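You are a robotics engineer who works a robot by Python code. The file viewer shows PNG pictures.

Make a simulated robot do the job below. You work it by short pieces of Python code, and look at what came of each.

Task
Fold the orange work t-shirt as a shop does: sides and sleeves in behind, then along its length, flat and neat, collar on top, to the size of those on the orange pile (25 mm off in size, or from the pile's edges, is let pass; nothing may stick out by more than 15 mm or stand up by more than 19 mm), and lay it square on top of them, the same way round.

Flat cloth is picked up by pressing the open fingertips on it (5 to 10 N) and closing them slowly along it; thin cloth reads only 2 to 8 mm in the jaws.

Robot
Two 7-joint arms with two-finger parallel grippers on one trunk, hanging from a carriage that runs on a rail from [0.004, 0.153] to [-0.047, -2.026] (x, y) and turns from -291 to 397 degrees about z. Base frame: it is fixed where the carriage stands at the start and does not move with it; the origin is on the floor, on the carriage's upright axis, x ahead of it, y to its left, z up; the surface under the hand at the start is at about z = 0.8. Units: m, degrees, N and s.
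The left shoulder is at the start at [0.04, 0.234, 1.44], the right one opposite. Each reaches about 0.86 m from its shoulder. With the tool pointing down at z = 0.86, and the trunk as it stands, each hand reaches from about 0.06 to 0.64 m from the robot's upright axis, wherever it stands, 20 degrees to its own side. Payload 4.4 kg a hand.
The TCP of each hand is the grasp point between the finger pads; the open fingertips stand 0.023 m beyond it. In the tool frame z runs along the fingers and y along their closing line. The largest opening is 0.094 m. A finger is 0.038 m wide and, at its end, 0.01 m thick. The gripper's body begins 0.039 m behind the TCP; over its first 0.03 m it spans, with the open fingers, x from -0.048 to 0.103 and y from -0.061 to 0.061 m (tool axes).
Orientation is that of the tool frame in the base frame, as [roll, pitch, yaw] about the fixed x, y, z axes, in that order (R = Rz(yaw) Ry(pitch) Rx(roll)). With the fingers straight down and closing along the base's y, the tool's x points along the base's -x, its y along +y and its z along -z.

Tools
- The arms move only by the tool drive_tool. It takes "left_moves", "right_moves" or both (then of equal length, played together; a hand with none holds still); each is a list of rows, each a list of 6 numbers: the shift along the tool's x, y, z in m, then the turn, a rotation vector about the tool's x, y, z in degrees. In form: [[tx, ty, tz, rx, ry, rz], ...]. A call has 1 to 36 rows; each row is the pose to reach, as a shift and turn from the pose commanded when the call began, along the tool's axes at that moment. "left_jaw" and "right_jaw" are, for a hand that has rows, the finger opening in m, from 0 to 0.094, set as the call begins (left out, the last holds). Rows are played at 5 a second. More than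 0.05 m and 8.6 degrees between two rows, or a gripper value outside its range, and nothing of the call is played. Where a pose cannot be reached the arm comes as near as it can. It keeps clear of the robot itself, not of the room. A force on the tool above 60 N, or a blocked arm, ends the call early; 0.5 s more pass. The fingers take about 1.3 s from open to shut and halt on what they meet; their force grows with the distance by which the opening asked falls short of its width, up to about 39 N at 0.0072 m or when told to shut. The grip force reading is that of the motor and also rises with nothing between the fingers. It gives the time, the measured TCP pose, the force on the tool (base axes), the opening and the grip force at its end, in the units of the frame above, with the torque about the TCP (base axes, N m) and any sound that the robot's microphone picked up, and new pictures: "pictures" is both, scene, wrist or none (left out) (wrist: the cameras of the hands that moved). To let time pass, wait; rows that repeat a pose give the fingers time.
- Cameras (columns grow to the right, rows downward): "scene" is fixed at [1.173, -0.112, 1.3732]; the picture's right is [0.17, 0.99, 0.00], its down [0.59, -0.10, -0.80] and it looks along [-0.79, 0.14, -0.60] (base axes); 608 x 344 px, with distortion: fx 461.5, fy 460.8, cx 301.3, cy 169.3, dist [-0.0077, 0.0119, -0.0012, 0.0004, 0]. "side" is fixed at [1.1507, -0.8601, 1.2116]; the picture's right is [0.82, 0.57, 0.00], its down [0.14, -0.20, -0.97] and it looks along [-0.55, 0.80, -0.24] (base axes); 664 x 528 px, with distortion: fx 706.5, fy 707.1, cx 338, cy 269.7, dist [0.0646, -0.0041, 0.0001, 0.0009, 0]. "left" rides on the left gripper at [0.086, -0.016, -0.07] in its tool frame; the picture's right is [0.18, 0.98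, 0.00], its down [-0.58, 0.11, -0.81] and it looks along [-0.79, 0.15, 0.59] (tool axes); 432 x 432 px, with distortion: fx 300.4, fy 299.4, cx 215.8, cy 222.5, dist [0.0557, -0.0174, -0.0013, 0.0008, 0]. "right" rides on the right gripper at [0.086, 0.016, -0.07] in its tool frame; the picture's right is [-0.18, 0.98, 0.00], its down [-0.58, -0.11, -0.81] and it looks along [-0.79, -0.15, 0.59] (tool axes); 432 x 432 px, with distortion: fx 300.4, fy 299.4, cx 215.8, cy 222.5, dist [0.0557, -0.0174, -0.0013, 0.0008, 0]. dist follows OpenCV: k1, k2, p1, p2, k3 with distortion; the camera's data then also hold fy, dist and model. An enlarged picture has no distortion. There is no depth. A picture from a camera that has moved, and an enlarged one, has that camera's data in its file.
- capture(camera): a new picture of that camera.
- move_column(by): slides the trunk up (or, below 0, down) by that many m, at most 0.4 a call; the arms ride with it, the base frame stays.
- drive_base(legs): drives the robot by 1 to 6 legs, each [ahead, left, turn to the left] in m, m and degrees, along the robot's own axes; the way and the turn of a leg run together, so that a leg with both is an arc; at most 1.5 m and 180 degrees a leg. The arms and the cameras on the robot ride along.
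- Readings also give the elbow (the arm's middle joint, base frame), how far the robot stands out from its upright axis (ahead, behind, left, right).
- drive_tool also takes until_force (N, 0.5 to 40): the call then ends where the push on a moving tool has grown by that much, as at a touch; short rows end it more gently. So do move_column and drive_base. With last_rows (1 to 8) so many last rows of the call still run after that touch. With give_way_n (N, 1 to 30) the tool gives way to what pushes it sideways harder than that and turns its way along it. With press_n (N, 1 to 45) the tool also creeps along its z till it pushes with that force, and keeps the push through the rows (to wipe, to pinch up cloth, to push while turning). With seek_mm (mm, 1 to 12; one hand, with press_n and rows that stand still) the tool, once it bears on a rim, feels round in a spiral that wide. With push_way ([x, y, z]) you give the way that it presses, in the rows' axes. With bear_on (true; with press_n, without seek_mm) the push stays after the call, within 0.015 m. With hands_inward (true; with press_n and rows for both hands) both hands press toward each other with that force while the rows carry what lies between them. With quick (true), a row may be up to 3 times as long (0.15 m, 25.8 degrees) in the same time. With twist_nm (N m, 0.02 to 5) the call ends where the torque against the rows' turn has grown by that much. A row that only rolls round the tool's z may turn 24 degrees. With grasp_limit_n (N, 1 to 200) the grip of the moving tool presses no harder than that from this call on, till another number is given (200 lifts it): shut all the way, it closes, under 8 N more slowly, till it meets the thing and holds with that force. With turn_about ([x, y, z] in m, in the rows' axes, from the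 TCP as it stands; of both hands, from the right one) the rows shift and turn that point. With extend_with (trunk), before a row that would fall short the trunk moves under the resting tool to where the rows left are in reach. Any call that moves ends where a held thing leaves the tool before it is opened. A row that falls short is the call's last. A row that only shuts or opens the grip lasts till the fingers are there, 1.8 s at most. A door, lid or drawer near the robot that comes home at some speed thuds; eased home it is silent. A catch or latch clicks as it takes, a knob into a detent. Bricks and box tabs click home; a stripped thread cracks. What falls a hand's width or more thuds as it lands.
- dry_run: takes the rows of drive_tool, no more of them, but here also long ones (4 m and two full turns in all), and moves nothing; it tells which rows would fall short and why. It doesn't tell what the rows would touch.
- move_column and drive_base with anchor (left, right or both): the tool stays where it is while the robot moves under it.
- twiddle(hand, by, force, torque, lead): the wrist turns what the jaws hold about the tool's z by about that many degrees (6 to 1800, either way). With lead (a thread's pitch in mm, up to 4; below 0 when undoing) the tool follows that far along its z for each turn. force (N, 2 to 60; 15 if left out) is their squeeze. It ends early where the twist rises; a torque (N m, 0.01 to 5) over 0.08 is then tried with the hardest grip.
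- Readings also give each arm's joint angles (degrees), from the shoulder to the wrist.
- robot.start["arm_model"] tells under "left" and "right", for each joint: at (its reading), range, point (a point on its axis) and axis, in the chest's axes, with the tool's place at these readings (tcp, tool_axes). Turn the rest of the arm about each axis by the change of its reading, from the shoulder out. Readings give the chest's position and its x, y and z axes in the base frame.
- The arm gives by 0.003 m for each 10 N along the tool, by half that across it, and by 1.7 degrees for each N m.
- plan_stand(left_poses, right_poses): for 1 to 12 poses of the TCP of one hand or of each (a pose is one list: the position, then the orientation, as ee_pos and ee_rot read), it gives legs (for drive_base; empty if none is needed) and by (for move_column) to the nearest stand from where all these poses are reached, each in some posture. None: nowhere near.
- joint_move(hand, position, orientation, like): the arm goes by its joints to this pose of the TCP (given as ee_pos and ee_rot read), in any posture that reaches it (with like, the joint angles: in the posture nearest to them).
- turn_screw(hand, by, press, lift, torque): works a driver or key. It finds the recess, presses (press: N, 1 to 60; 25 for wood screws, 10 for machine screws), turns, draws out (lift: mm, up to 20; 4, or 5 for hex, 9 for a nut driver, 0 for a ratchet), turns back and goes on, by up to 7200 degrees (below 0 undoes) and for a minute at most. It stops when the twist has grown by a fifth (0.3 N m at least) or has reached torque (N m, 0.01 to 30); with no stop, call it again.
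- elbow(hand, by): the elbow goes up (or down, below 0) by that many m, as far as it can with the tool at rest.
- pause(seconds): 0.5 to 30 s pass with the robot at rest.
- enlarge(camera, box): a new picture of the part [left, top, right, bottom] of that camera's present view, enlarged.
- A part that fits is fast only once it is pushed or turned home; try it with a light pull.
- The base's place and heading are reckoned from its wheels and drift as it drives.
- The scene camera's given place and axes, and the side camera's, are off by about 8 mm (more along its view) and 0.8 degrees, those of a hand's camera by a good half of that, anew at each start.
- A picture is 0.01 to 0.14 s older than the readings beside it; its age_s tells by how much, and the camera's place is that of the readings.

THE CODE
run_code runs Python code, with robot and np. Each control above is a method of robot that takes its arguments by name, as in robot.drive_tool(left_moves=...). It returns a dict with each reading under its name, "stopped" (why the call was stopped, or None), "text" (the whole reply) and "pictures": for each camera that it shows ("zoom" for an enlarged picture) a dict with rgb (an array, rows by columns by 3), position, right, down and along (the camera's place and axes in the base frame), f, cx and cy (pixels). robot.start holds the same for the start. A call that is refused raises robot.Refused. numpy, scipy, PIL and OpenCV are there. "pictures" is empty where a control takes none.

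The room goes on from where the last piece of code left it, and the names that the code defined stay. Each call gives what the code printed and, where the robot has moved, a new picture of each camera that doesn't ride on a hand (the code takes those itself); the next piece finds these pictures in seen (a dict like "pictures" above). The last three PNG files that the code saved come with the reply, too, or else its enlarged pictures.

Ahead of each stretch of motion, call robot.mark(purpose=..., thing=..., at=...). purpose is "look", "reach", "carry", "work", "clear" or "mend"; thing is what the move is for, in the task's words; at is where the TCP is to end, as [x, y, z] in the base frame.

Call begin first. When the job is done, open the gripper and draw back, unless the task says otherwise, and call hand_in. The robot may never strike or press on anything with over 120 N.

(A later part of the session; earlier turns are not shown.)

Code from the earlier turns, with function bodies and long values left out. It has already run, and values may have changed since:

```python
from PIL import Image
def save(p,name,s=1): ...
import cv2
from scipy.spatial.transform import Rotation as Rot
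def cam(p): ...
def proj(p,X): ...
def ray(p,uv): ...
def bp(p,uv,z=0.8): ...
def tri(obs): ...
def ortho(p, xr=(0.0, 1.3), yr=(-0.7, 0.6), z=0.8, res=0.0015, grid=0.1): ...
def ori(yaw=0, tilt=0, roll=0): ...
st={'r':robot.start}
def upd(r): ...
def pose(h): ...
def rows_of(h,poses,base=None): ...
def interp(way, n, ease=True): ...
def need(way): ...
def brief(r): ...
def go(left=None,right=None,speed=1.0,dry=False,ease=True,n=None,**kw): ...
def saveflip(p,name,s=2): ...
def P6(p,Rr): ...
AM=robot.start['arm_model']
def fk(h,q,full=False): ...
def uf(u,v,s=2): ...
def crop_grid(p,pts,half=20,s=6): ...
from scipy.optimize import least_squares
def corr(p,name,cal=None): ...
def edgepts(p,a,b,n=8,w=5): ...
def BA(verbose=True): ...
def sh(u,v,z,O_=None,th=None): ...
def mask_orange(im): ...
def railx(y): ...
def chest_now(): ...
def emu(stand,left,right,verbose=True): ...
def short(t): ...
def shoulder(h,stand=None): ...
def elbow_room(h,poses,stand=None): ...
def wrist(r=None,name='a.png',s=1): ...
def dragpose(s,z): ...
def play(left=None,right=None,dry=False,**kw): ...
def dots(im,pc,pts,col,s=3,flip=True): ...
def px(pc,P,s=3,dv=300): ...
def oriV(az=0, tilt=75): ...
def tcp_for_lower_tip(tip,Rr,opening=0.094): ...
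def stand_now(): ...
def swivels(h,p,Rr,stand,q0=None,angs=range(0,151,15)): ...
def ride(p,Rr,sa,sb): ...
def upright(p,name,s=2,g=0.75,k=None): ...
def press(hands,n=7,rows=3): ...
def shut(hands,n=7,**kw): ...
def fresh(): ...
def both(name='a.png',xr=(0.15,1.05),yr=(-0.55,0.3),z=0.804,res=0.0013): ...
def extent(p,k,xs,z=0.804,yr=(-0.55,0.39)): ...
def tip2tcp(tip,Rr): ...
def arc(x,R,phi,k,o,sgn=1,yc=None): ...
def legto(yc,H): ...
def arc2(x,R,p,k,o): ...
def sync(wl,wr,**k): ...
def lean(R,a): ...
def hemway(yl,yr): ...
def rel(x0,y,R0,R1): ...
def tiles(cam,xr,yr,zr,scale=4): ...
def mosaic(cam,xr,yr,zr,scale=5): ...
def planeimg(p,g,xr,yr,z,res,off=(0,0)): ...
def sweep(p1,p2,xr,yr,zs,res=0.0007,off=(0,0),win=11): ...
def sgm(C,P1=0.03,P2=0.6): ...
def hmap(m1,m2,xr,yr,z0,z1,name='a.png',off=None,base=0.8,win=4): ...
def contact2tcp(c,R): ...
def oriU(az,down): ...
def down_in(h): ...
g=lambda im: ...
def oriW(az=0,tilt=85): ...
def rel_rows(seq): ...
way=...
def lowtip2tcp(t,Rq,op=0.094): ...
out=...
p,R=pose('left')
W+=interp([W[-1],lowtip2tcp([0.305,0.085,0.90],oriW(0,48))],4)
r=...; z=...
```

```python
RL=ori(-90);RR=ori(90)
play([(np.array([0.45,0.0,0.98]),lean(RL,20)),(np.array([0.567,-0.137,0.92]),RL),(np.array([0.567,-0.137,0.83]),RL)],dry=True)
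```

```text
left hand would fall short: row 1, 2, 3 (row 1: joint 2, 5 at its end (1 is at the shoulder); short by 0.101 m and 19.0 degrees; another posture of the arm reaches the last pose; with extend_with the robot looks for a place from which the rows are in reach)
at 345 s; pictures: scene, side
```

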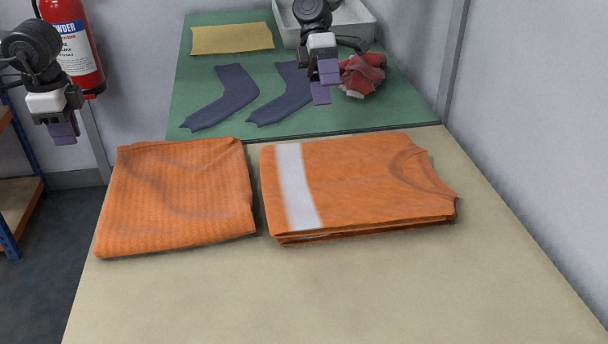

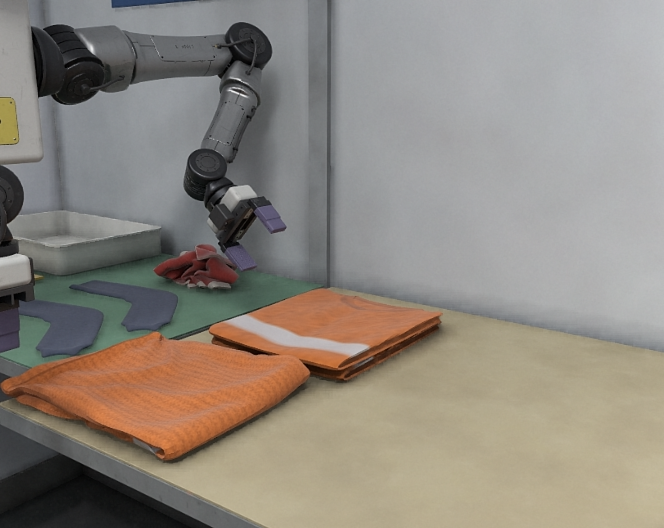

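```python
def ikq(h,p,Rr,stand,an,q0):
    c=np.array([railx(stand[0]),stand[0],stand[2]]);Rc=Rot.from_euler('z',stand[1],degrees=True)
    pc=Rc.inv().apply(np.array(p)-c);Ac=(Rc.inv()*Rr);S=np.array(AM[h]['point'][1]);W=pc-0.162*Ac.apply([0,0,1]);d=np.linalg.norm(W-S);n=(W-S)/d
    a=(0.3758**2-0.327**2+d*d)/(2*d);rad=np.sqrt(max(0.3758**2-a*a,0));C=S+a*n
    e1=np.array([0,0,-1.])+n*n[2];e1/=np.linalg.norm(e1);e2=np.cross(e1,n)*(-1 if h=='left' else 1)
    if (e2[1]>0)!=(h=='left') and abs(n[1])<0.9: e2=-e2
    E=C+rad*(e1*np.cos(np.radians(an))+e2*np.sin(np.radians(an)))
    def f(q):
        P,A,pts=fk(h,q,True);return np.r_[P-pc,0.2*(Rot.from_matrix(A)*Ac.inv()).as_rotvec(),pts[3]-E,0.001*min(q[3]-10,0)]
    return least_squares(f,np.array(q0,float)).x
def jpath(h,q0,q1,stand,n=10):
    c=np.array([railx(stand[0]),stand[0],stand[2]]);Rc=Rot.from_euler('z',stand[1],degrees=True)
    for t in np.linspace(0,1,n+1):
        P,A,pts=fk(h,(1-t)*np.array(q0)+t*np.array(q1),True)
        print('%.1f tcp'%t,(c+Rc.apply(P)).round(3),'elbow',(c+Rc.apply(pts[3])).round(3),'wrist',(c+Rc.apply(pts[5])).round(3),'cam',(c+Rc.apply(P+A@[0.11,0,-0.08])).round(3))
SN=stand_now();print(SN)
tgt=(np.array([0.565,-0.137,0.97]),RL)
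qg=ikq('left',*tgt,SN,75,[75,20,-78,75,75,-90,-40]);print(qg.round(1))
jpath('left',st['r']['left_joint angles'],qg,SN)
```

```text
(np.float64(-0.2992), np.float64(-0.30939420208238483), np.float64(1.2534))
[ 67.   31.9 -74.3  87.8  70.5 -92.1 -36.9]
0.0 tcp [0.325 0.085 0.957] elbow [0.106 0.302 1.288] wrist [0.205 0.084 1.066] cam [0.265 0.195 1.011]
0.1 tcp [0.353 0.076 0.96 ] elbow [0.074 0.309 1.259] wrist [0.223 0.104 1.052] cam [0.291 0.196 0.976]
0.2 tcp [0.374 0.058 0.959] elbow [0.055 0.309 1.22 ] wrist [0.244 0.116 1.036] cam [0.321 0.182 0.944]
0.3 tcp [0.391 0.031 0.953] elbow [0.052 0.302 1.176] wrist [0.27  0.117 1.018] cam [0.352 0.156 0.915]
0.4 tcp [ 0.406 -0.003  0.942] elbow [0.067 0.29  1.133] wrist [0.305 0.107 1.003] cam [0.383 0.121 0.891]
0.5 tcp [ 0.421 -0.041  0.929] elbow [0.096 0.271 1.097] wrist [0.346 0.087 0.995] cam [0.412 0.083 0.874]
0.6 tcp [ 0.437 -0.078  0.916] elbow [0.139 0.247 1.072] wrist [0.394 0.056 0.996] cam [0.441 0.049 0.867]
0.7 tcp [ 0.459 -0.108  0.908] elbow [0.191 0.218 1.061] wrist [0.443 0.016 1.01 ] cam [0.472 0.023 0.876]
0.8 tcp [ 0.487 -0.128  0.909] elbow [0.246 0.184 1.067] wrist [ 0.491 -0.031  1.038] cam [0.506 0.006 0.907]
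0.9 tcp [ 0.524 -0.137  0.927] elbow [0.3   0.146 1.091] wrist [ 0.533 -0.083  1.079] cam [ 0.54  -0.007  0.965]
1.0 tcp [ 0.565 -0.137  0.97 ] elbow [0.346 0.106 1.131] wrist [ 0.565 -0.137  1.132] cam [ 0.565 -0.027  1.05 ]
at 345 s; pictures: none, as the robot has not moved
```

```python
tgt=(np.array([0.55,-0.137,1.04]),RL)
qg=ikq('left',*tgt,SN,75,qg);jpath('left',st['r']['left_joint angles'],qg,SN,5)
robot.mark(purpose='reach',thing='fold end of the orange t-shirt',at=[0.567,-0.137,0.83])
r=upd(robot.joint_move(hand='left',position=[float(v) for v in tgt[0]],orientation=[float(v) for v in RL.as_euler('xyz',degrees=True)],like=[float(v) for v in qg]));brief(r)
```

```text
0.0 tcp [0.325 0.085 0.957] elbow [0.106 0.302 1.288] wrist [0.205 0.084 1.066] cam [0.265 0.195 1.011]
0.2 tcp [0.375 0.047 0.971] elbow [0.056 0.309 1.223] wrist [0.246 0.111 1.045] cam [0.325 0.172 0.951]
0.4 tcp [ 0.406 -0.018  0.971] elbow [0.071 0.292 1.14 ] wrist [0.31  0.1   1.026] cam [0.388 0.103 0.913]
0.6 tcp [ 0.433 -0.09   0.962] elbow [0.147 0.252 1.085] wrist [0.399 0.05  1.036] cam [0.443 0.034 0.907]
0.8 tcp [ 0.48  -0.134  0.967] elbow [0.254 0.193 1.09 ] wrist [ 0.49  -0.034  1.095] cam [0.504 0.    0.963]
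1.0 tcp [ 0.55  -0.137  1.04 ] elbow [0.35  0.119 1.164] wrist [ 0.55  -0.137  1.202] cam [ 0.55  -0.027  1.12 ]
stopped: None t 349.6
left [0.5502, -0.1373, 1.0403] [-180.0, 0.0, 90.1] F [0.2, -1.3, -1.1] open 0.094 grip 0.1 q [71.9, 33.9, -72.0, 94.2, 75.6, -98.4, -32.7] elb [0.349, 0.118, 1.162]
right [0.3563, -0.4198, 0.9343] [180.0, -0.1, -91.0] F [0.3, -0.4, -0.3] open 0.0176 grip 0.1 q [55.6, 37.8, -80.4, 125.5, 61.0, -95.5, -5.3] elb [0.293, -0.74, 1.081]
base [-0.0047, -0.2998, -0.2] chest [-0.0069, -0.299, 1.2544]
at 350 s; pictures: scene, side
```

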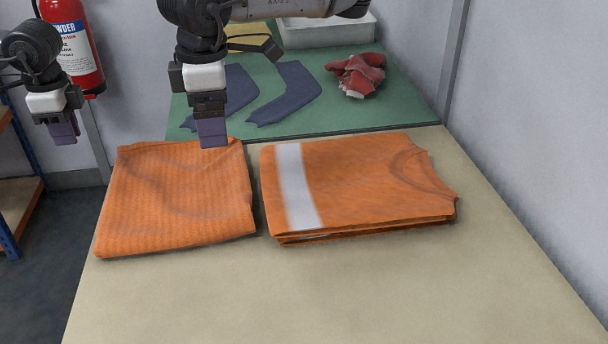

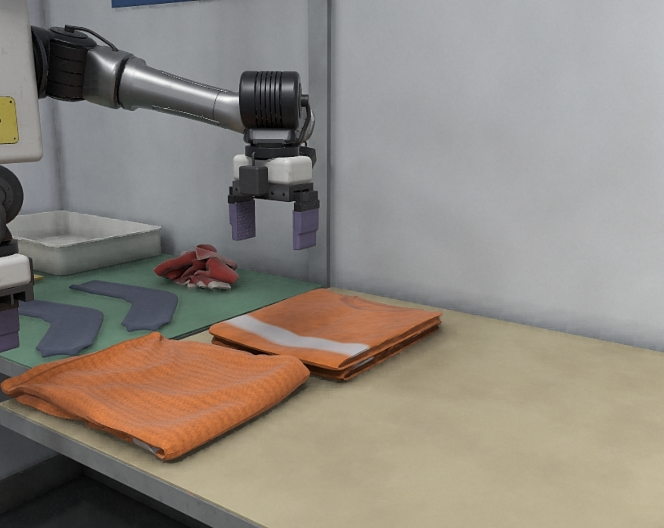

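```python
def bar(c,psi,a,hs=0.089):
    Z=Rot.from_euler('z',psi,degrees=True);d=Z.apply([0,hs,0])
    return tip2tcp(np.array(c)+d,Z*lean(RL,a)),tip2tcp(np.array(c)-d,Z*lean(RR,a))
def seqdry(seq,verbose=True):
    L_=rel_rows([(s,b[0]) for s,b in seq]);R_=rel_rows([(s,b[1]) for s,b in seq])
    t=robot.dry_run(left_moves=rows_of('left',L_),right_moves=rows_of('right',R_))['text']
    return t
SP=tuple(float(v) for v in stand_now())
for yc,H in((-0.22,50),(-0.2,45),(-0.17,50),(-0.25,55),(-0.15,60)):
  for zs in(1.2544,):
    SL=(yc,H,zs)
    seq=[(SP,bar([0.573,-0.226,0.9],0,0)),(SP,bar([0.573,-0.226,0.808],0,0)),(SP,bar([0.59,-0.23,1.0],0,10)),(SP,bar([0.61,-0.25,1.15],10,25)),
         (SL,bar([0.474,0.29,1.19],90,50)),(SL,bar([0.474,0.29,1.13],90,50)),(SL,bar([0.474,0.2,1.06],90,40)),(SL,bar([0.474,0.1,0.97],90,30)),(SL,bar([0.474,0.02,0.9],90,20)),(SL,bar([0.474,-0.04,0.855],90,15))]
    print(SL,seqdry(seq));print('   L',elbow_room('left',[b[0] for s,b in seq[4:]],SL),' R',elbow_room('right',[b[1] for s,b in seq[4:]],SL))
```

```text
(-0.22, 50, 1.2544) every row is in reach
   L reach max 0.589, elbow y max 0.255, z min 0.956  R reach max 0.611, elbow y max 0.033, z min 0.906
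(-0.2, 45, 1.2544) every row is in reach
   L reach max 0.577, elbow y max 0.290, z min 0.948  R reach max 0.615, elbow y max 0.035, z min 0.909
(-0.17, 50, 1.2544) every row is in reach
   L reach max 0.594, elbow y max 0.293, z min 0.959  R reach max 0.571, elbow y max 0.084, z min 0.897
(-0.25, 55, 1.2544) every row is in reach
   L reach max 0.608, elbow y max 0.208, z min 0.965  R reach max 0.615, elbow y max 0.022, z min 0.906
(-0.15, 60, 1.2544) left hand would fall short: row 9, 10 (row 9: joint 2 at its end (1 is at the shoulder); short by 0.049 m and 4.0 degrees; no clear posture reaches the last pose from here; it does with the tool turned by [-25.0, -14.0, -8.0] degrees about the base axes; with extend_with the robot looks for a place from which the rows are in reach)
   L reach max 0.619, elbow y max 0.267, z min 0.979  R reach max 0.515, elbow y max 0.143, z min 0.887
at 350 s; pictures: scene, side
```

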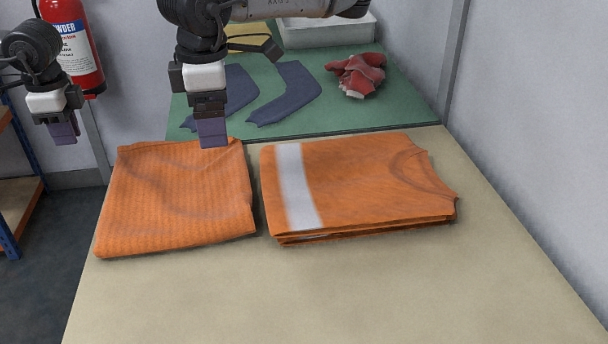

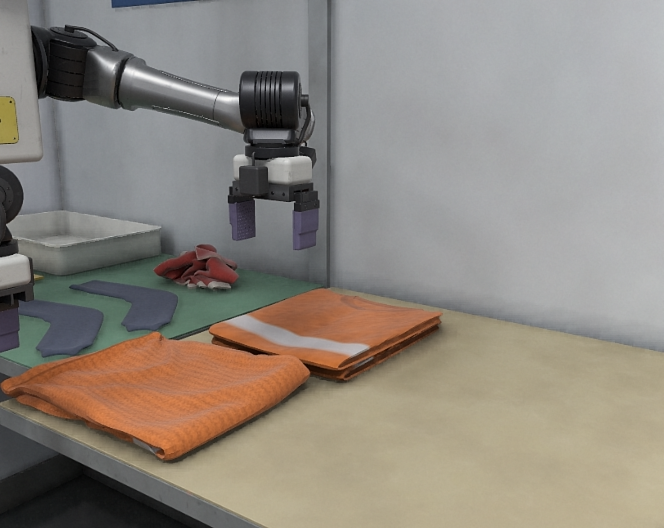

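```python
for yc,H in((-0.25,48),(-0.27,48),(-0.24,44)):
    SL=(yc,H,1.2544)
    seq=[(SP,bar([0.573,-0.226,0.9],0,0)),(SP,bar([0.573,-0.226,0.808],0,0)),(SP,bar([0.59,-0.23,1.0],0,10)),(SP,bar([0.61,-0.25,1.15],10,25)),
         (SL,bar([0.474,0.30,1.19],90,40)),(SL,bar([0.474,0.30,1.13],90,40)),(SL,bar([0.474,0.2,1.06],90,40)),(SL,bar([0.474,0.1,0.97],90,40)),(SL,bar([0.474,0.02,0.9],90,40)),(SL,bar([0.474,-0.04,0.855],90,40)),(SL,bar([0.474,-0.09,0.855],90,40))]
    print(SL,seqdry(seq));print('   L',elbow_room('left',[b[0] for s,b in seq[4:]],SL),' R',elbow_room('right',[b[1] for s,b in seq[4:]],SL))
L,Rr_=sync([([0.562,-0.137,0.93],RL),([0.567,-0.137,0.88],RL)],[([0.55,-0.325,0.92],RR),([0.58,-0.315,0.88],RR)])
if play(L,Rr_,dry=True):
    r=play(L,Rr_,left_jaw=0.042,right_jaw=0.042,pictures='wrist')
    ims=wrist(r,'a.png',1.5)
    Image.fromarray(np.hstack([ortho(corr(r['pictures'][h],h),xr=(0.42,0.68),yr=(-0.45,0.0),z=0.815,res=0.0007,grid=0.05) for h in('left','right')])).save('b.png')
```

```text
(-0.25, 48, 1.2544) every row is in reach
   L reach max 0.614, elbow y max 0.243, z min 0.951  R reach max 0.673, elbow y max -0.005, z min 0.891
(-0.27, 48, 1.2544) every row is in reach
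   L reach max 0.610, elbow y max 0.225, z min 0.950  R reach max 0.690, elbow y max -0.027, z min 0.893
(-0.24, 44, 1.2544) every row is in reach
   L reach max 0.607, elbow y max 0.268, z min 0.945  R reach max 0.681, elbow y max -0.011, z min 0.893
every row is in reach
stopped: None t 351.7
left [0.5671, -0.1368, 0.8794] [-179.9, 0.0, 90.1] F [1.5, 0.1, 0.5] open 0.042 grip 0.0 q [60.3, 29.0, -76.8, 79.7, 65.0, -83.6, -40.6] elb [0.336, 0.089, 1.091]
right [0.5801, -0.3144, 0.8802] [179.9, 0.2, -89.9] F [1.0, -0.6, 0.0] open 0.0416 grip 0.0 q [62.8, 8.4, -78.5, 64.0, 62.9, -84.2, -36.2] elb [0.368, -0.559, 1.088]
base [-0.0047, -0.2998, -0.2] chest [-0.0069, -0.2989, 1.2545]
at 352 s; pictures: scene, side, a.png, b.png
```

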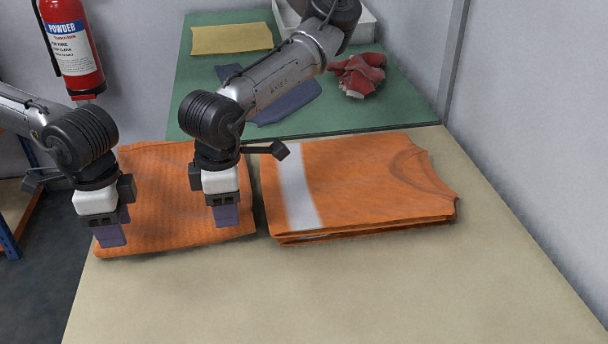

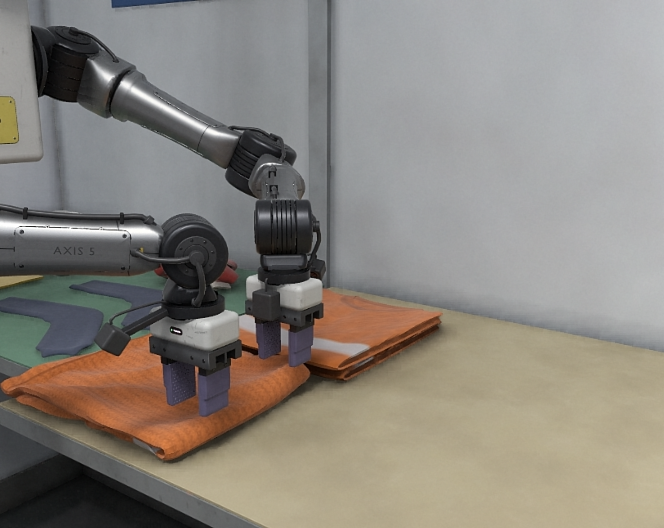

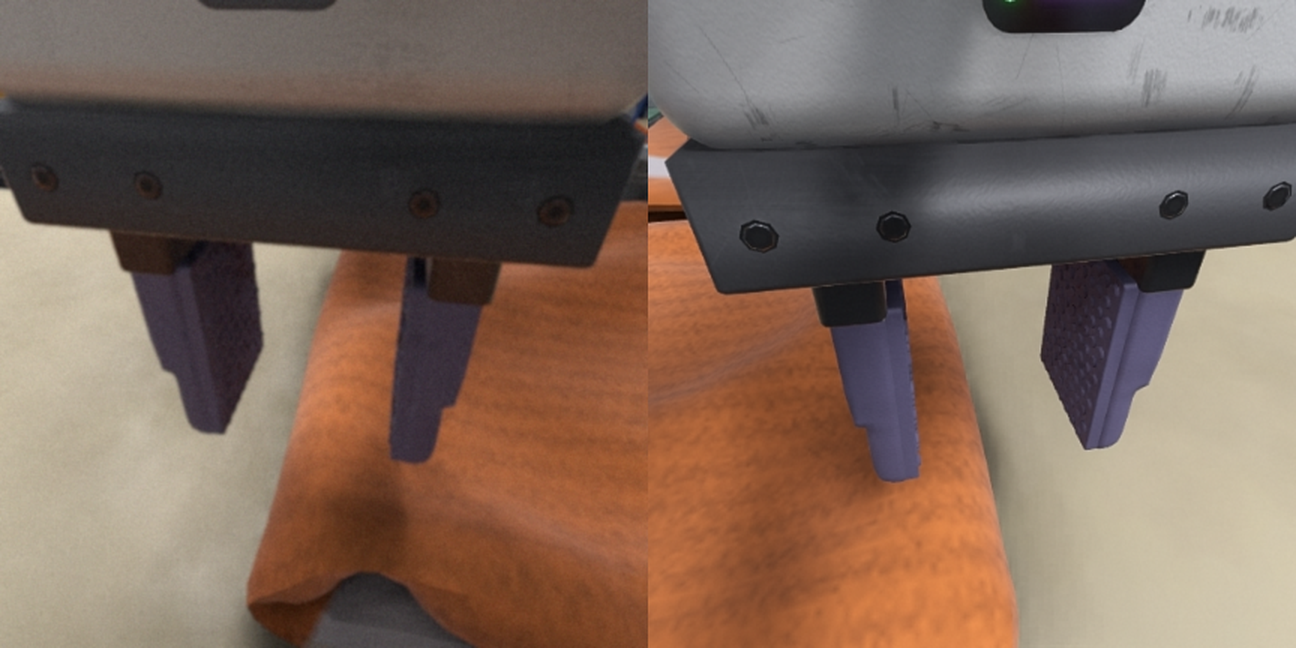

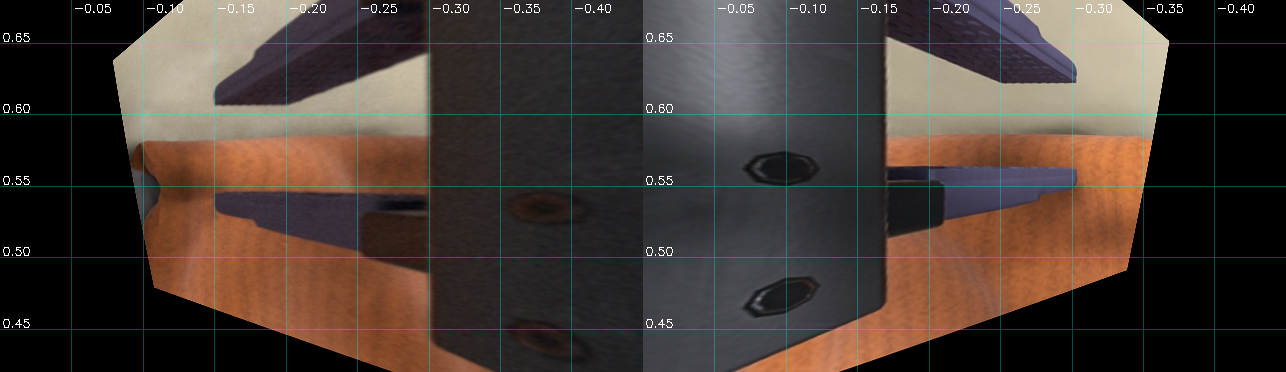

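```python
r=go(left=[([0.571,-0.136,0.829],RL)],right=[([0.569,-0.315,0.829],RR)],n=5,pictures='wrist')
press(['left','right'])
i0=np.hstack([robot.capture(camera=h)['pictures'][h]['rgb'][::-1,::-1] for h in('left','right')])
r=shut(['left','right'],pictures='wrist')
i1=np.hstack([r['pictures'][h]['rgb'][::-1,::-1] for h in('left','right')])
Image.fromarray(np.vstack([i0[150:],i1[150:]])).resize((1296,846),Image.LANCZOS).save('a.png')
z=robot.enlarge(camera='side',box=[60,310,360,490])['pictures']['zoom'];Image.fromarray(z['rgb']).resize((1328,int(1328*z['rgb'].shape[0]/z['rgb'].shape[1])),Image.LANCZOS).save('b.png')
```

```text
stopped: None t 353.2
left [0.5722, -0.1364, 0.8319] [-179.8, 0.1, 90.1] F [-0.9, -1.3, 8.4] open 0.0422 grip 0.7 q [57.2, 26.3, -77.5, 72.5, 63.1, -78.8, -44.0] elb [0.332, 0.072, 1.071]
right [0.5705, -0.3155, 0.8309] [179.8, -0.3, -90.0] F [1.9, -1.9, 7.5] open 0.0416 grip 0.0 q [59.0, 7.0, -79.9, 60.1, 60.3, -80.1, -37.3] elb [0.356, -0.551, 1.066]
base [-0.0047, -0.2998, -0.2] chest [-0.0064, -0.299, 1.2547]
stopped: None t 355.2
left [0.5734, -0.137, 0.8327] [179.8, 0.4, 89.6] F [1.8, -1.5, 7.9] open 0.0062 grip 26.3 q [57.2, 26.4, -77.4, 72.8, 62.9, -78.5, -44.3] elb [0.332, 0.073, 1.071]
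right [0.5706, -0.3153, 0.8316] [179.9, -0.2, -90.0] F [1.1, 0.4, 6.3] open 0.008 grip 39.0 q [58.9, 7.2, -79.8, 60.4, 60.2, -80.1, -37.2] elb [0.356, -0.552, 1.066]
base [-0.0047, -0.2998, -0.2] chest [-0.006, -0.2989, 1.2545]
at 355 s; pictures: scene, side, a.png, b.png
```

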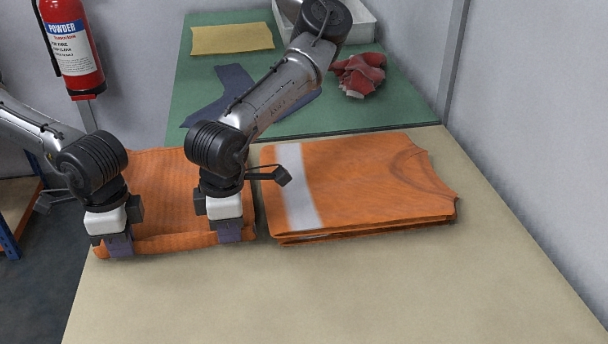

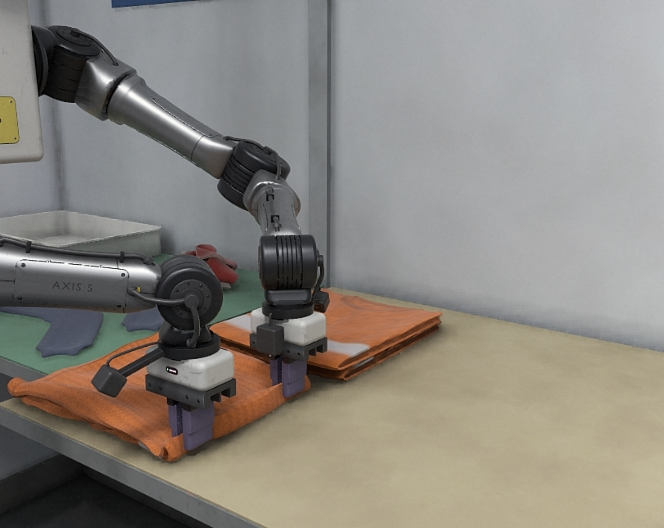

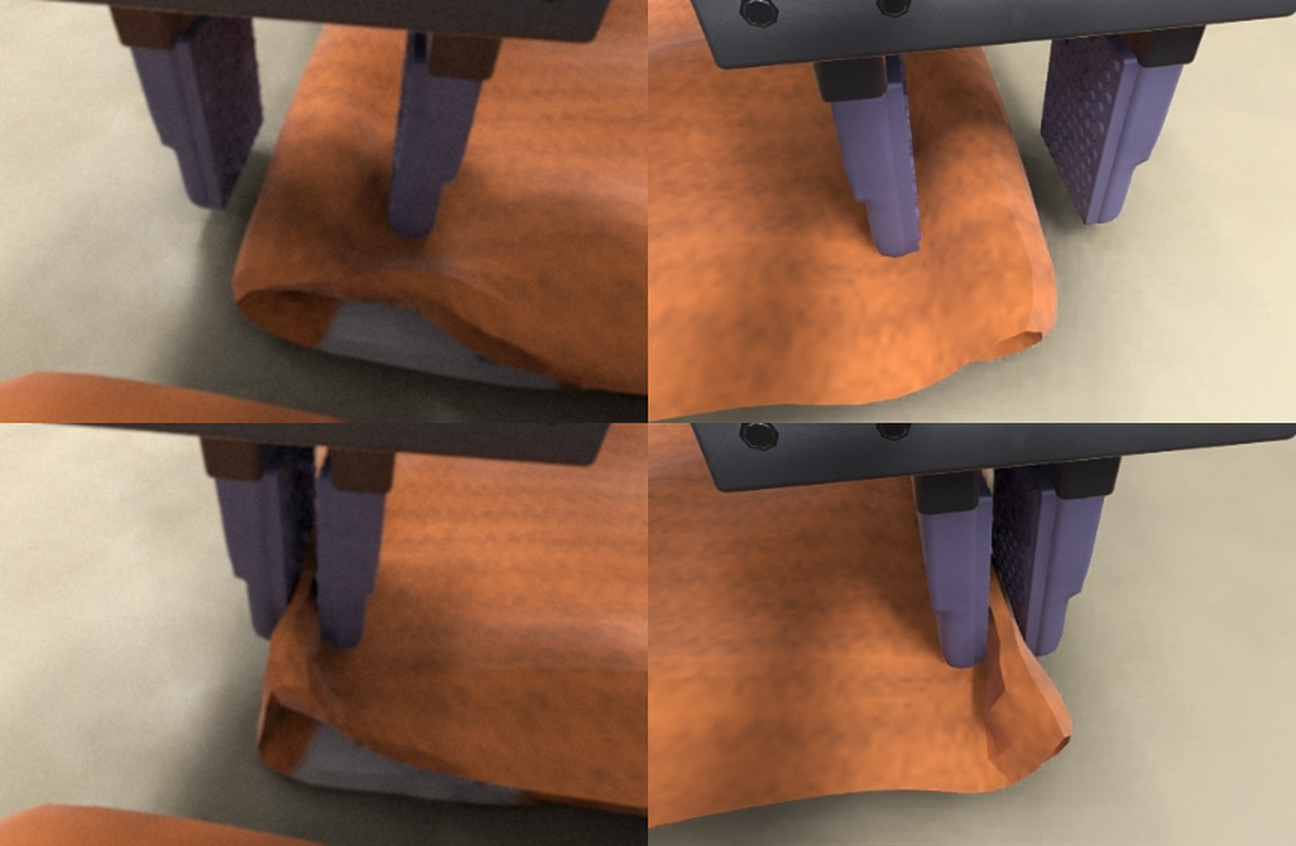

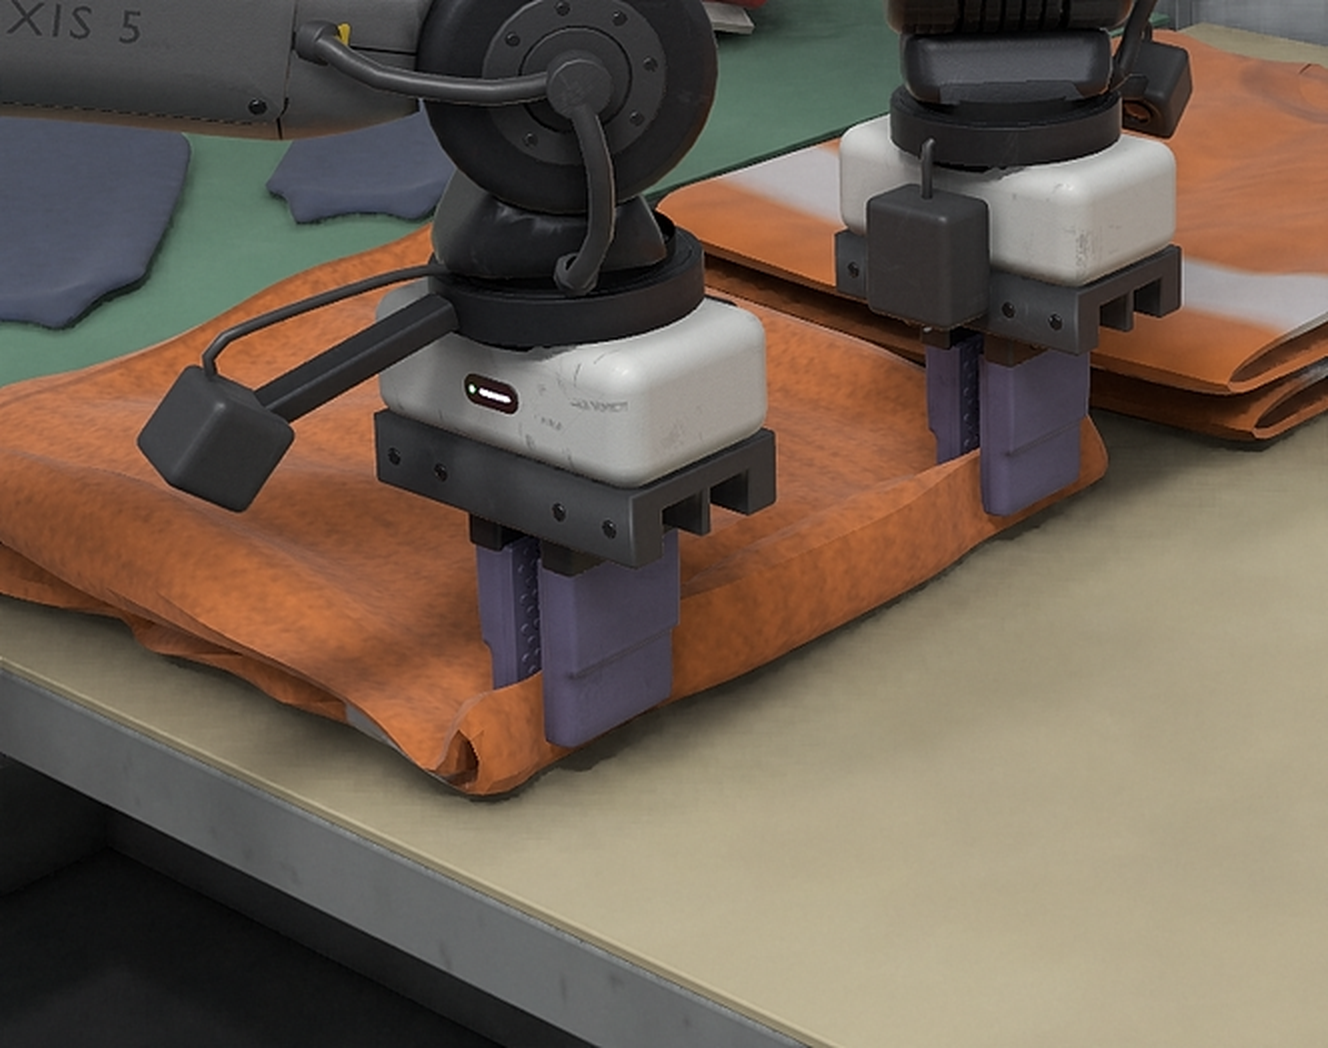

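```python
robot.mark(purpose='carry',thing='folded orange t-shirt',at=[0.385,-0.05,0.875])
SL=(-0.245,47,1.2544)
pl,_=pose('left');pr,_=pose('right');c0=(pl+pr)/2-[0,0,0.023];hs=0.0895
B=[bar(c0+[0.004,0,0.06],0,0,hs),bar(c0+[0.015,-0.005,0.2],0,8,hs),bar(c0+[0.03,-0.015,0.32],6,20,hs),bar([0.635,-0.27,1.19],22,30,hs)]
e=bar([0.474,0.275,1.20],90,35,hs)
wl=[b[0] for b in B]+rel_rows([(SL,e[0])]);wr=[b[1] for b in B]+rel_rows([(SL,e[1])])
L,Rr_=sync(wl,wr,speed=0.8);print(len(L),wl[-1][0],wr[-1][0],elbow_room('left',L),elbow_room('right',Rr_))
if play(L,Rr_,dry=True):
    r=play(L,Rr_,pictures='wrist');ims=wrist(r,'a.png',1.5)
    F=fresh();Image.fromarray(F['side']['rgb']).resize((1328,1056),Image.LANCZOS).save('b.png')
```

```text
19 [ 0.63082678 -0.24178878  1.2189405 ] [ 0.75219579 -0.3733584   1.2189405 ] reach max 0.595, elbow y max 0.121, z min 0.951 reach max 0.665, elbow y max -0.223, z min 0.980
every row is in reach
stopped: None t 359.7
left [0.6291, -0.2438, 1.2148] [144.8, -0.4, 132.8] F [2.1, -1.6, -0.5] open 0.0058 grip 24.5 q [100.5, 11.4, -90.6, 76.9, 65.6, -104.1, 13.4] elb [0.402, -0.024, 1.321]
right [0.7491, -0.374, 1.2154] [-144.9, -0.2, -47.3] F [0.3, -0.2, 3.3] open 0.0076 grip 39.4 q [87.5, 11.5, -61.5, 49.3, 74.5, -74.4, -99.3] elb [0.404, -0.583, 1.252]
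base [-0.0047, -0.2998, -0.2] chest [-0.0071, -0.2991, 1.2536]
at 360 s; pictures: scene, side, a.png, b.png
```

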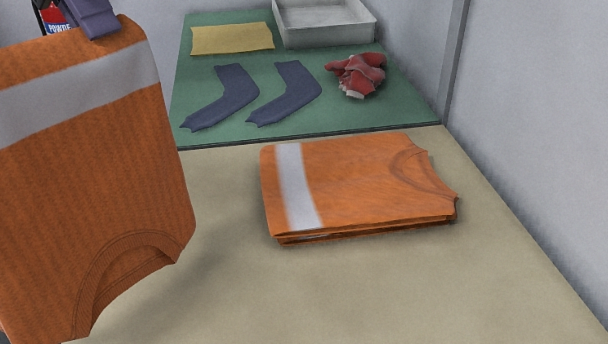

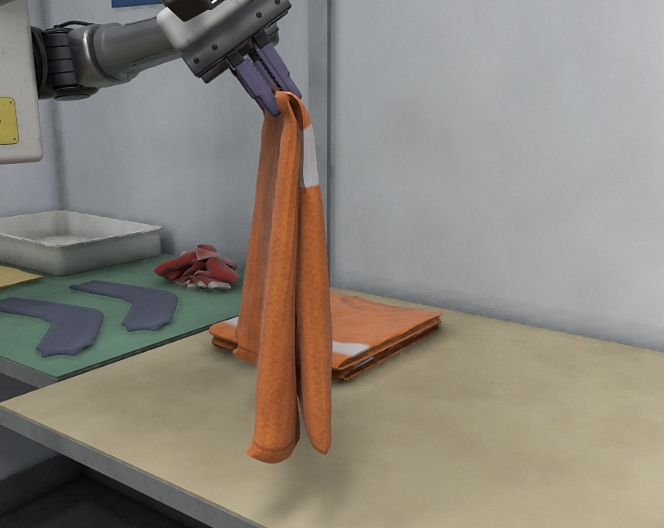

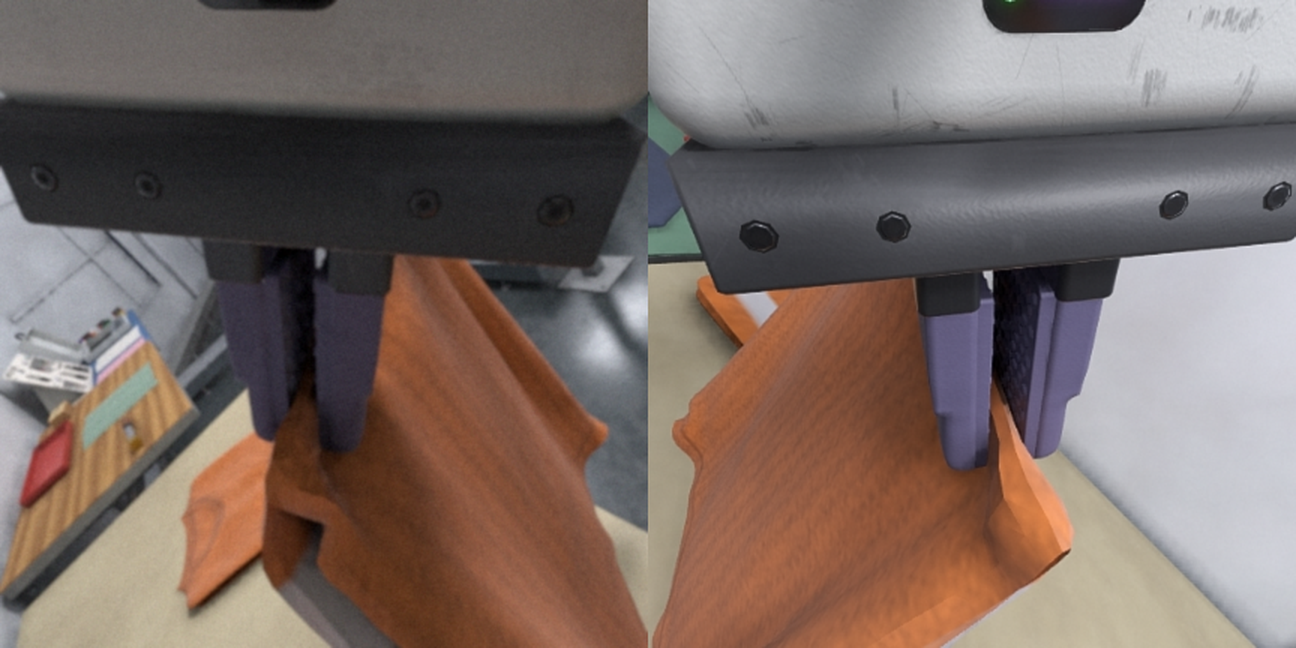

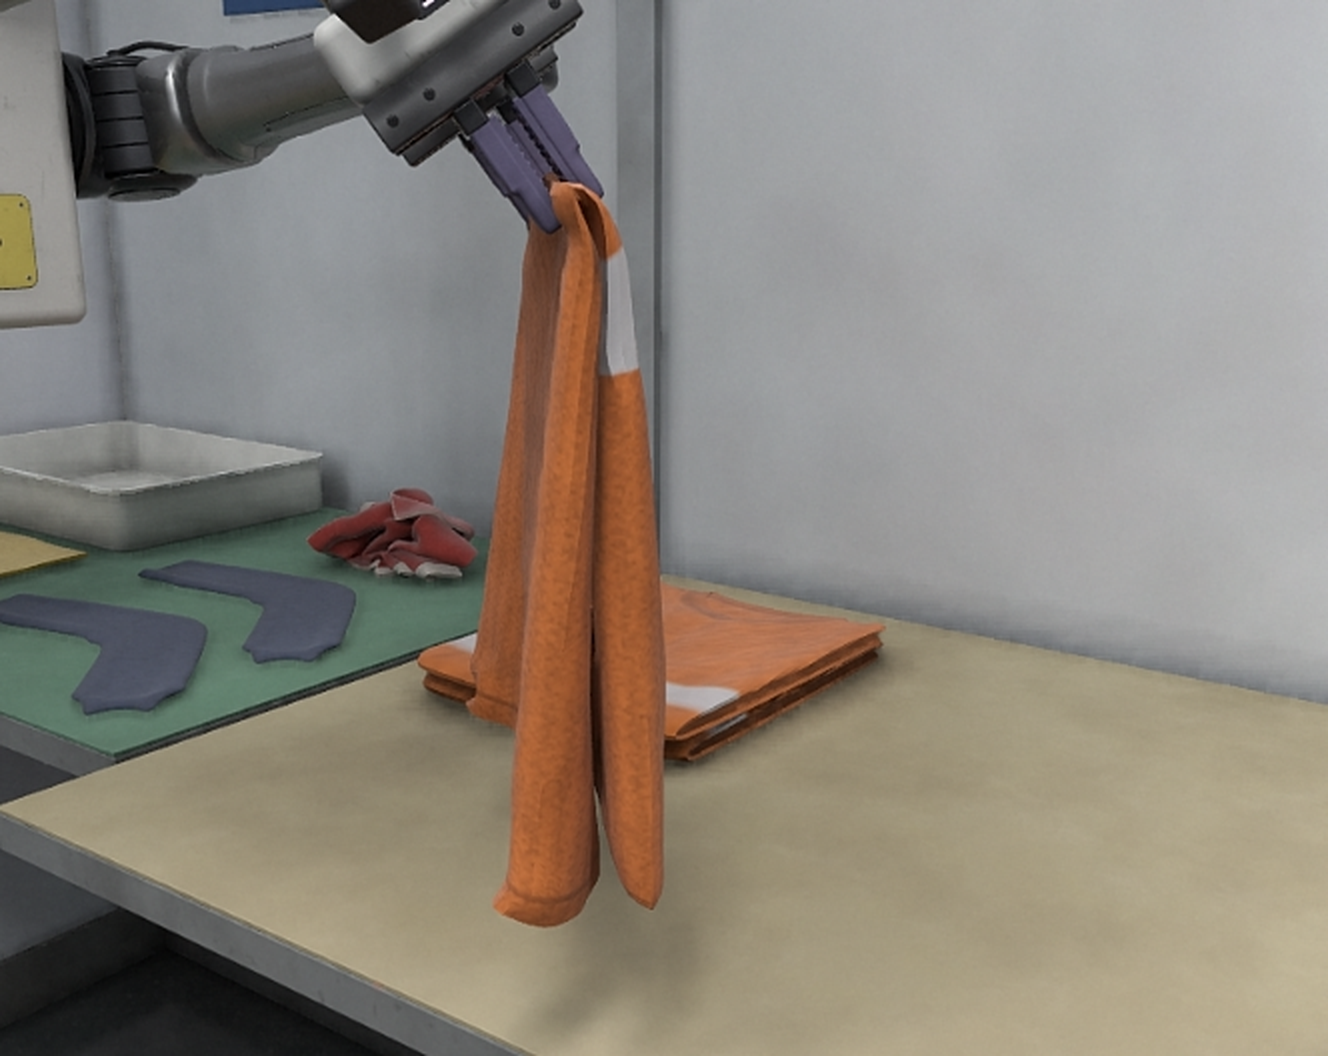

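```python
r=upd(robot.drive_base(legs=[legto(-0.245,46)]));brief(r)
F=fresh();Image.fromarray(F['side']['rgb']).resize((1328,1056),Image.LANCZOS).save('b.png')
Image.fromarray(F['scene']['rgb']).resize((1216,688),Image.LANCZOS).save('a.png')
```

```text
stopped: None t 365.0
left [0.3784, 0.2659, 1.2149] [144.8, -0.4, -179.2] F [2.4, 1.1, 0.1] open 0.0056 grip 23.5 q [100.5, 11.4, -90.6, 77.0, 65.6, -104.2, 13.3] elb [0.063, 0.244, 1.3211]
right [0.5556, 0.2674, 1.216] [-144.8, -0.2, 0.6] F [-1.4, -0.9, 3.2] open 0.0072 grip 39.3 q [87.5, 11.6, -61.5, 49.6, 74.4, -74.4, -99.0] elb [0.481, -0.129, 1.252]
base [-0.0044, -0.2431, 47.8] chest [-0.0057, -0.2442, 1.2536]
at 365 s; pictures: scene, side, b.png, a.png
```

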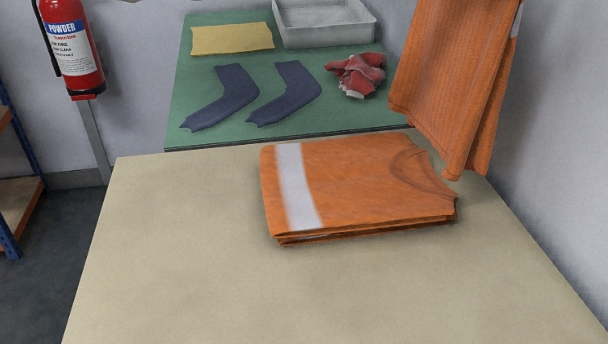

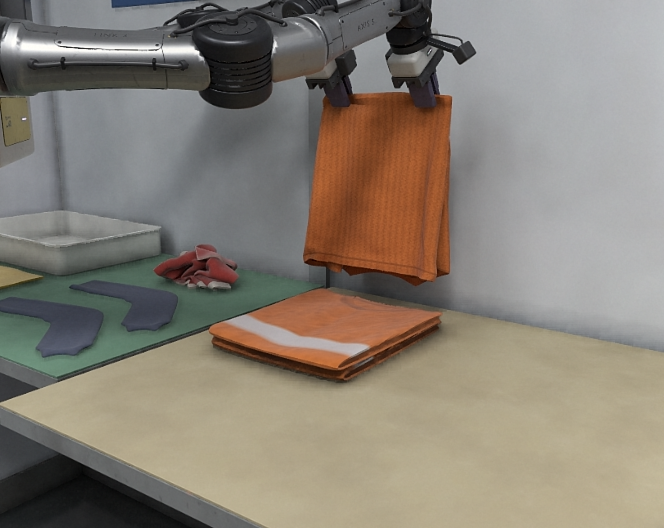

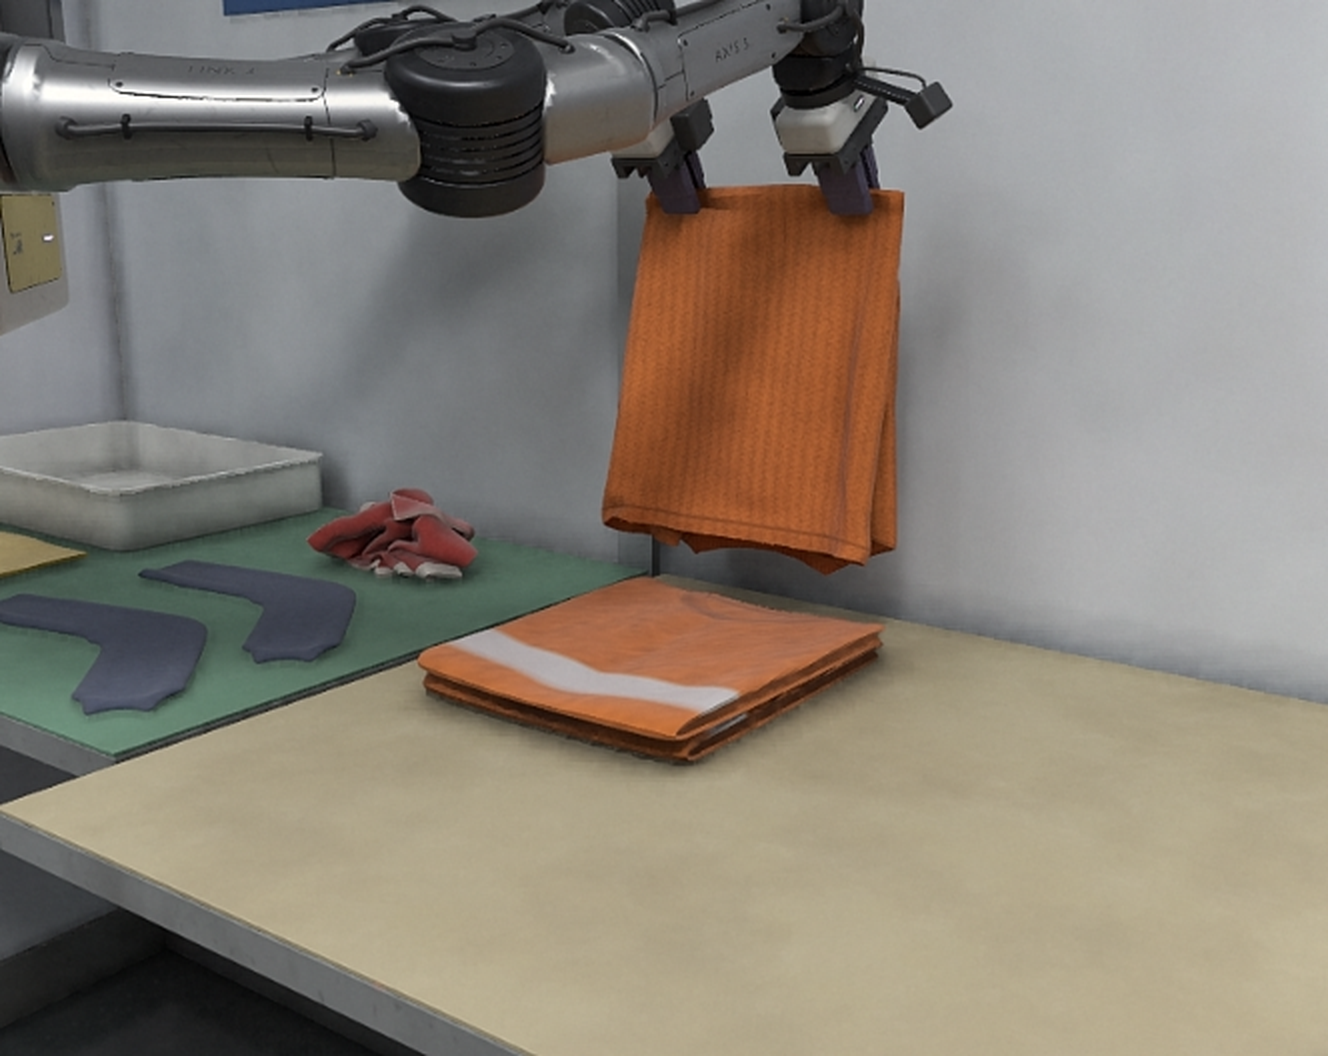

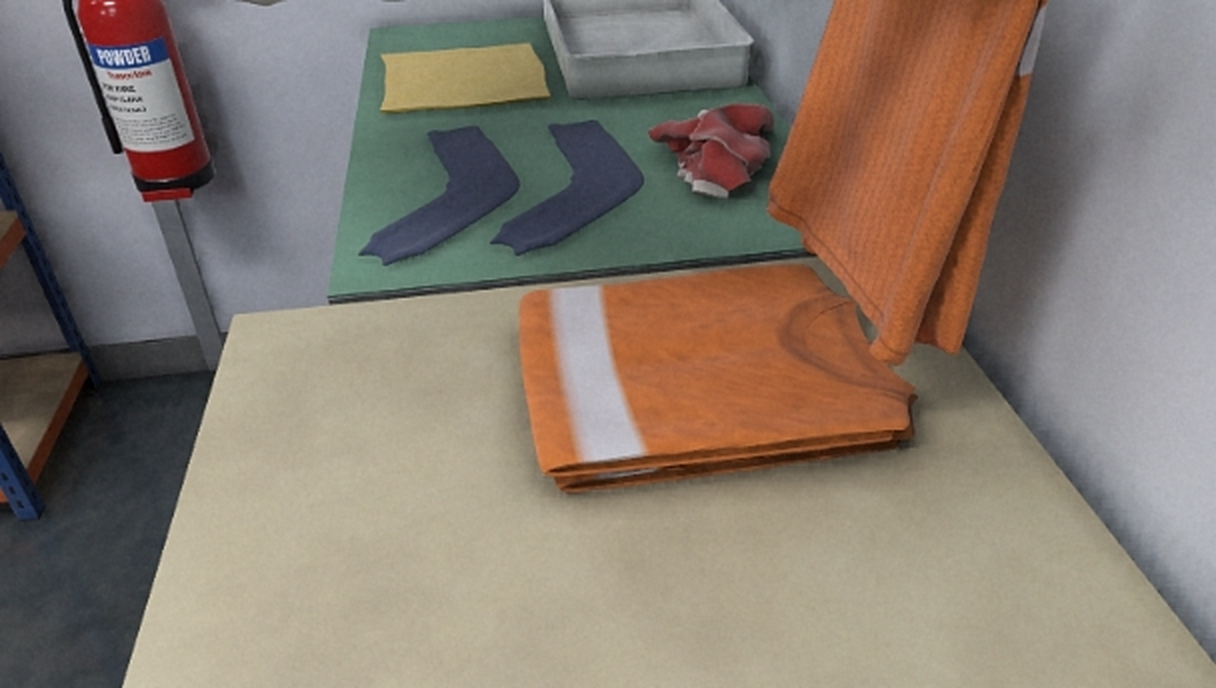

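```python
sc=corr(F['scene'],'scene');sd=corr(F['side'],'side')
for n_,a,b in(('hem far',(444,181),(432,283)),('hem near',(385,105),(302,262)),('shoulder far',(480,176),(447,274)),
              ('T fold far',(272,236),(339,368)),('T shoulder far',(454,215),(441,313)),('T shoulder near',(406,133),(322,288))):
    print(n_,tri([(sc,a),(sd,b)]))
for n_,uv,y in(('top near',(324,98),0.275),('top far',(452,96),0.275)):
    c,v=ray(sd,uv);v=v[0];print(n_,c+v*(y-c[1])/v[1])
for h in('left','right'):
    p,R=pose(h);print(h,p+R.apply([0,0,0.023]),proj(sd,[p+R.apply([s,0,0.023]) for s in(-0.019,0.019)]))
z=robot.enlarge(camera='side',box=[290,60,470,300])['pictures']['zoom'];zc=corr(z,'side');im=z['rgb'].copy()
for h in('left','right'):
    p,R=pose(h);yv=R.apply([0,1,0]);yv=yv if yv[1]<0 else -yv
    for u,v in proj(zc,[p+R.apply([s,0,0.023])+0.013*yv for s in(-0.019,0.019)]): cv2.circle(im,(int(round(u)),int(round(v))),2,(0,255,0),-1)
Image.fromarray(im).resize((im.shape[1]*2,im.shape[0]*2),Image.LANCZOS).save('a.png')
```

```text
hem far (array([0.60232597, 0.22973747, 0.8945292 ]), [array([0.5, 1.6]), array([-1.1, -1.3])])
hem near (array([0.32350702, 0.21895408, 0.89544771]), [array([0.2, 0.9]), array([-0.5, -0.8])])
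shoulder far (array([0.60061133, 0.29503683, 0.89603934]), [array([0.2, 0.7]), array([-0.4, -0.5])])
T fold far (array([ 0.60939442, -0.06786676,  0.8313066 ]), [array([0.2, 0.8]), array([-0.6, -0.7])])
T shoulder far (array([0.61561819, 0.25159726, 0.83220149]), [array([-0.4, -1.2]), array([0.9, 0.9])])
T shoulder near (array([0.33929833, 0.26765992, 0.83143805]), [array([-0.2, -0.6]), array([0.4, 0.5])])
top near [0.33690106 0.275      1.20664613]
top far [0.60445586 0.275      1.21138435]
left [0.37808369 0.27915482 1.19610613] [[351.46912237 104.15049173]
 [334.65624828 103.76777789]]
right [0.55552677 0.2806579  1.19720578] [[417.73576671 104.29816857]
 [437.28249138 104.41692164]]
at 367 s; pictures: a.png
```

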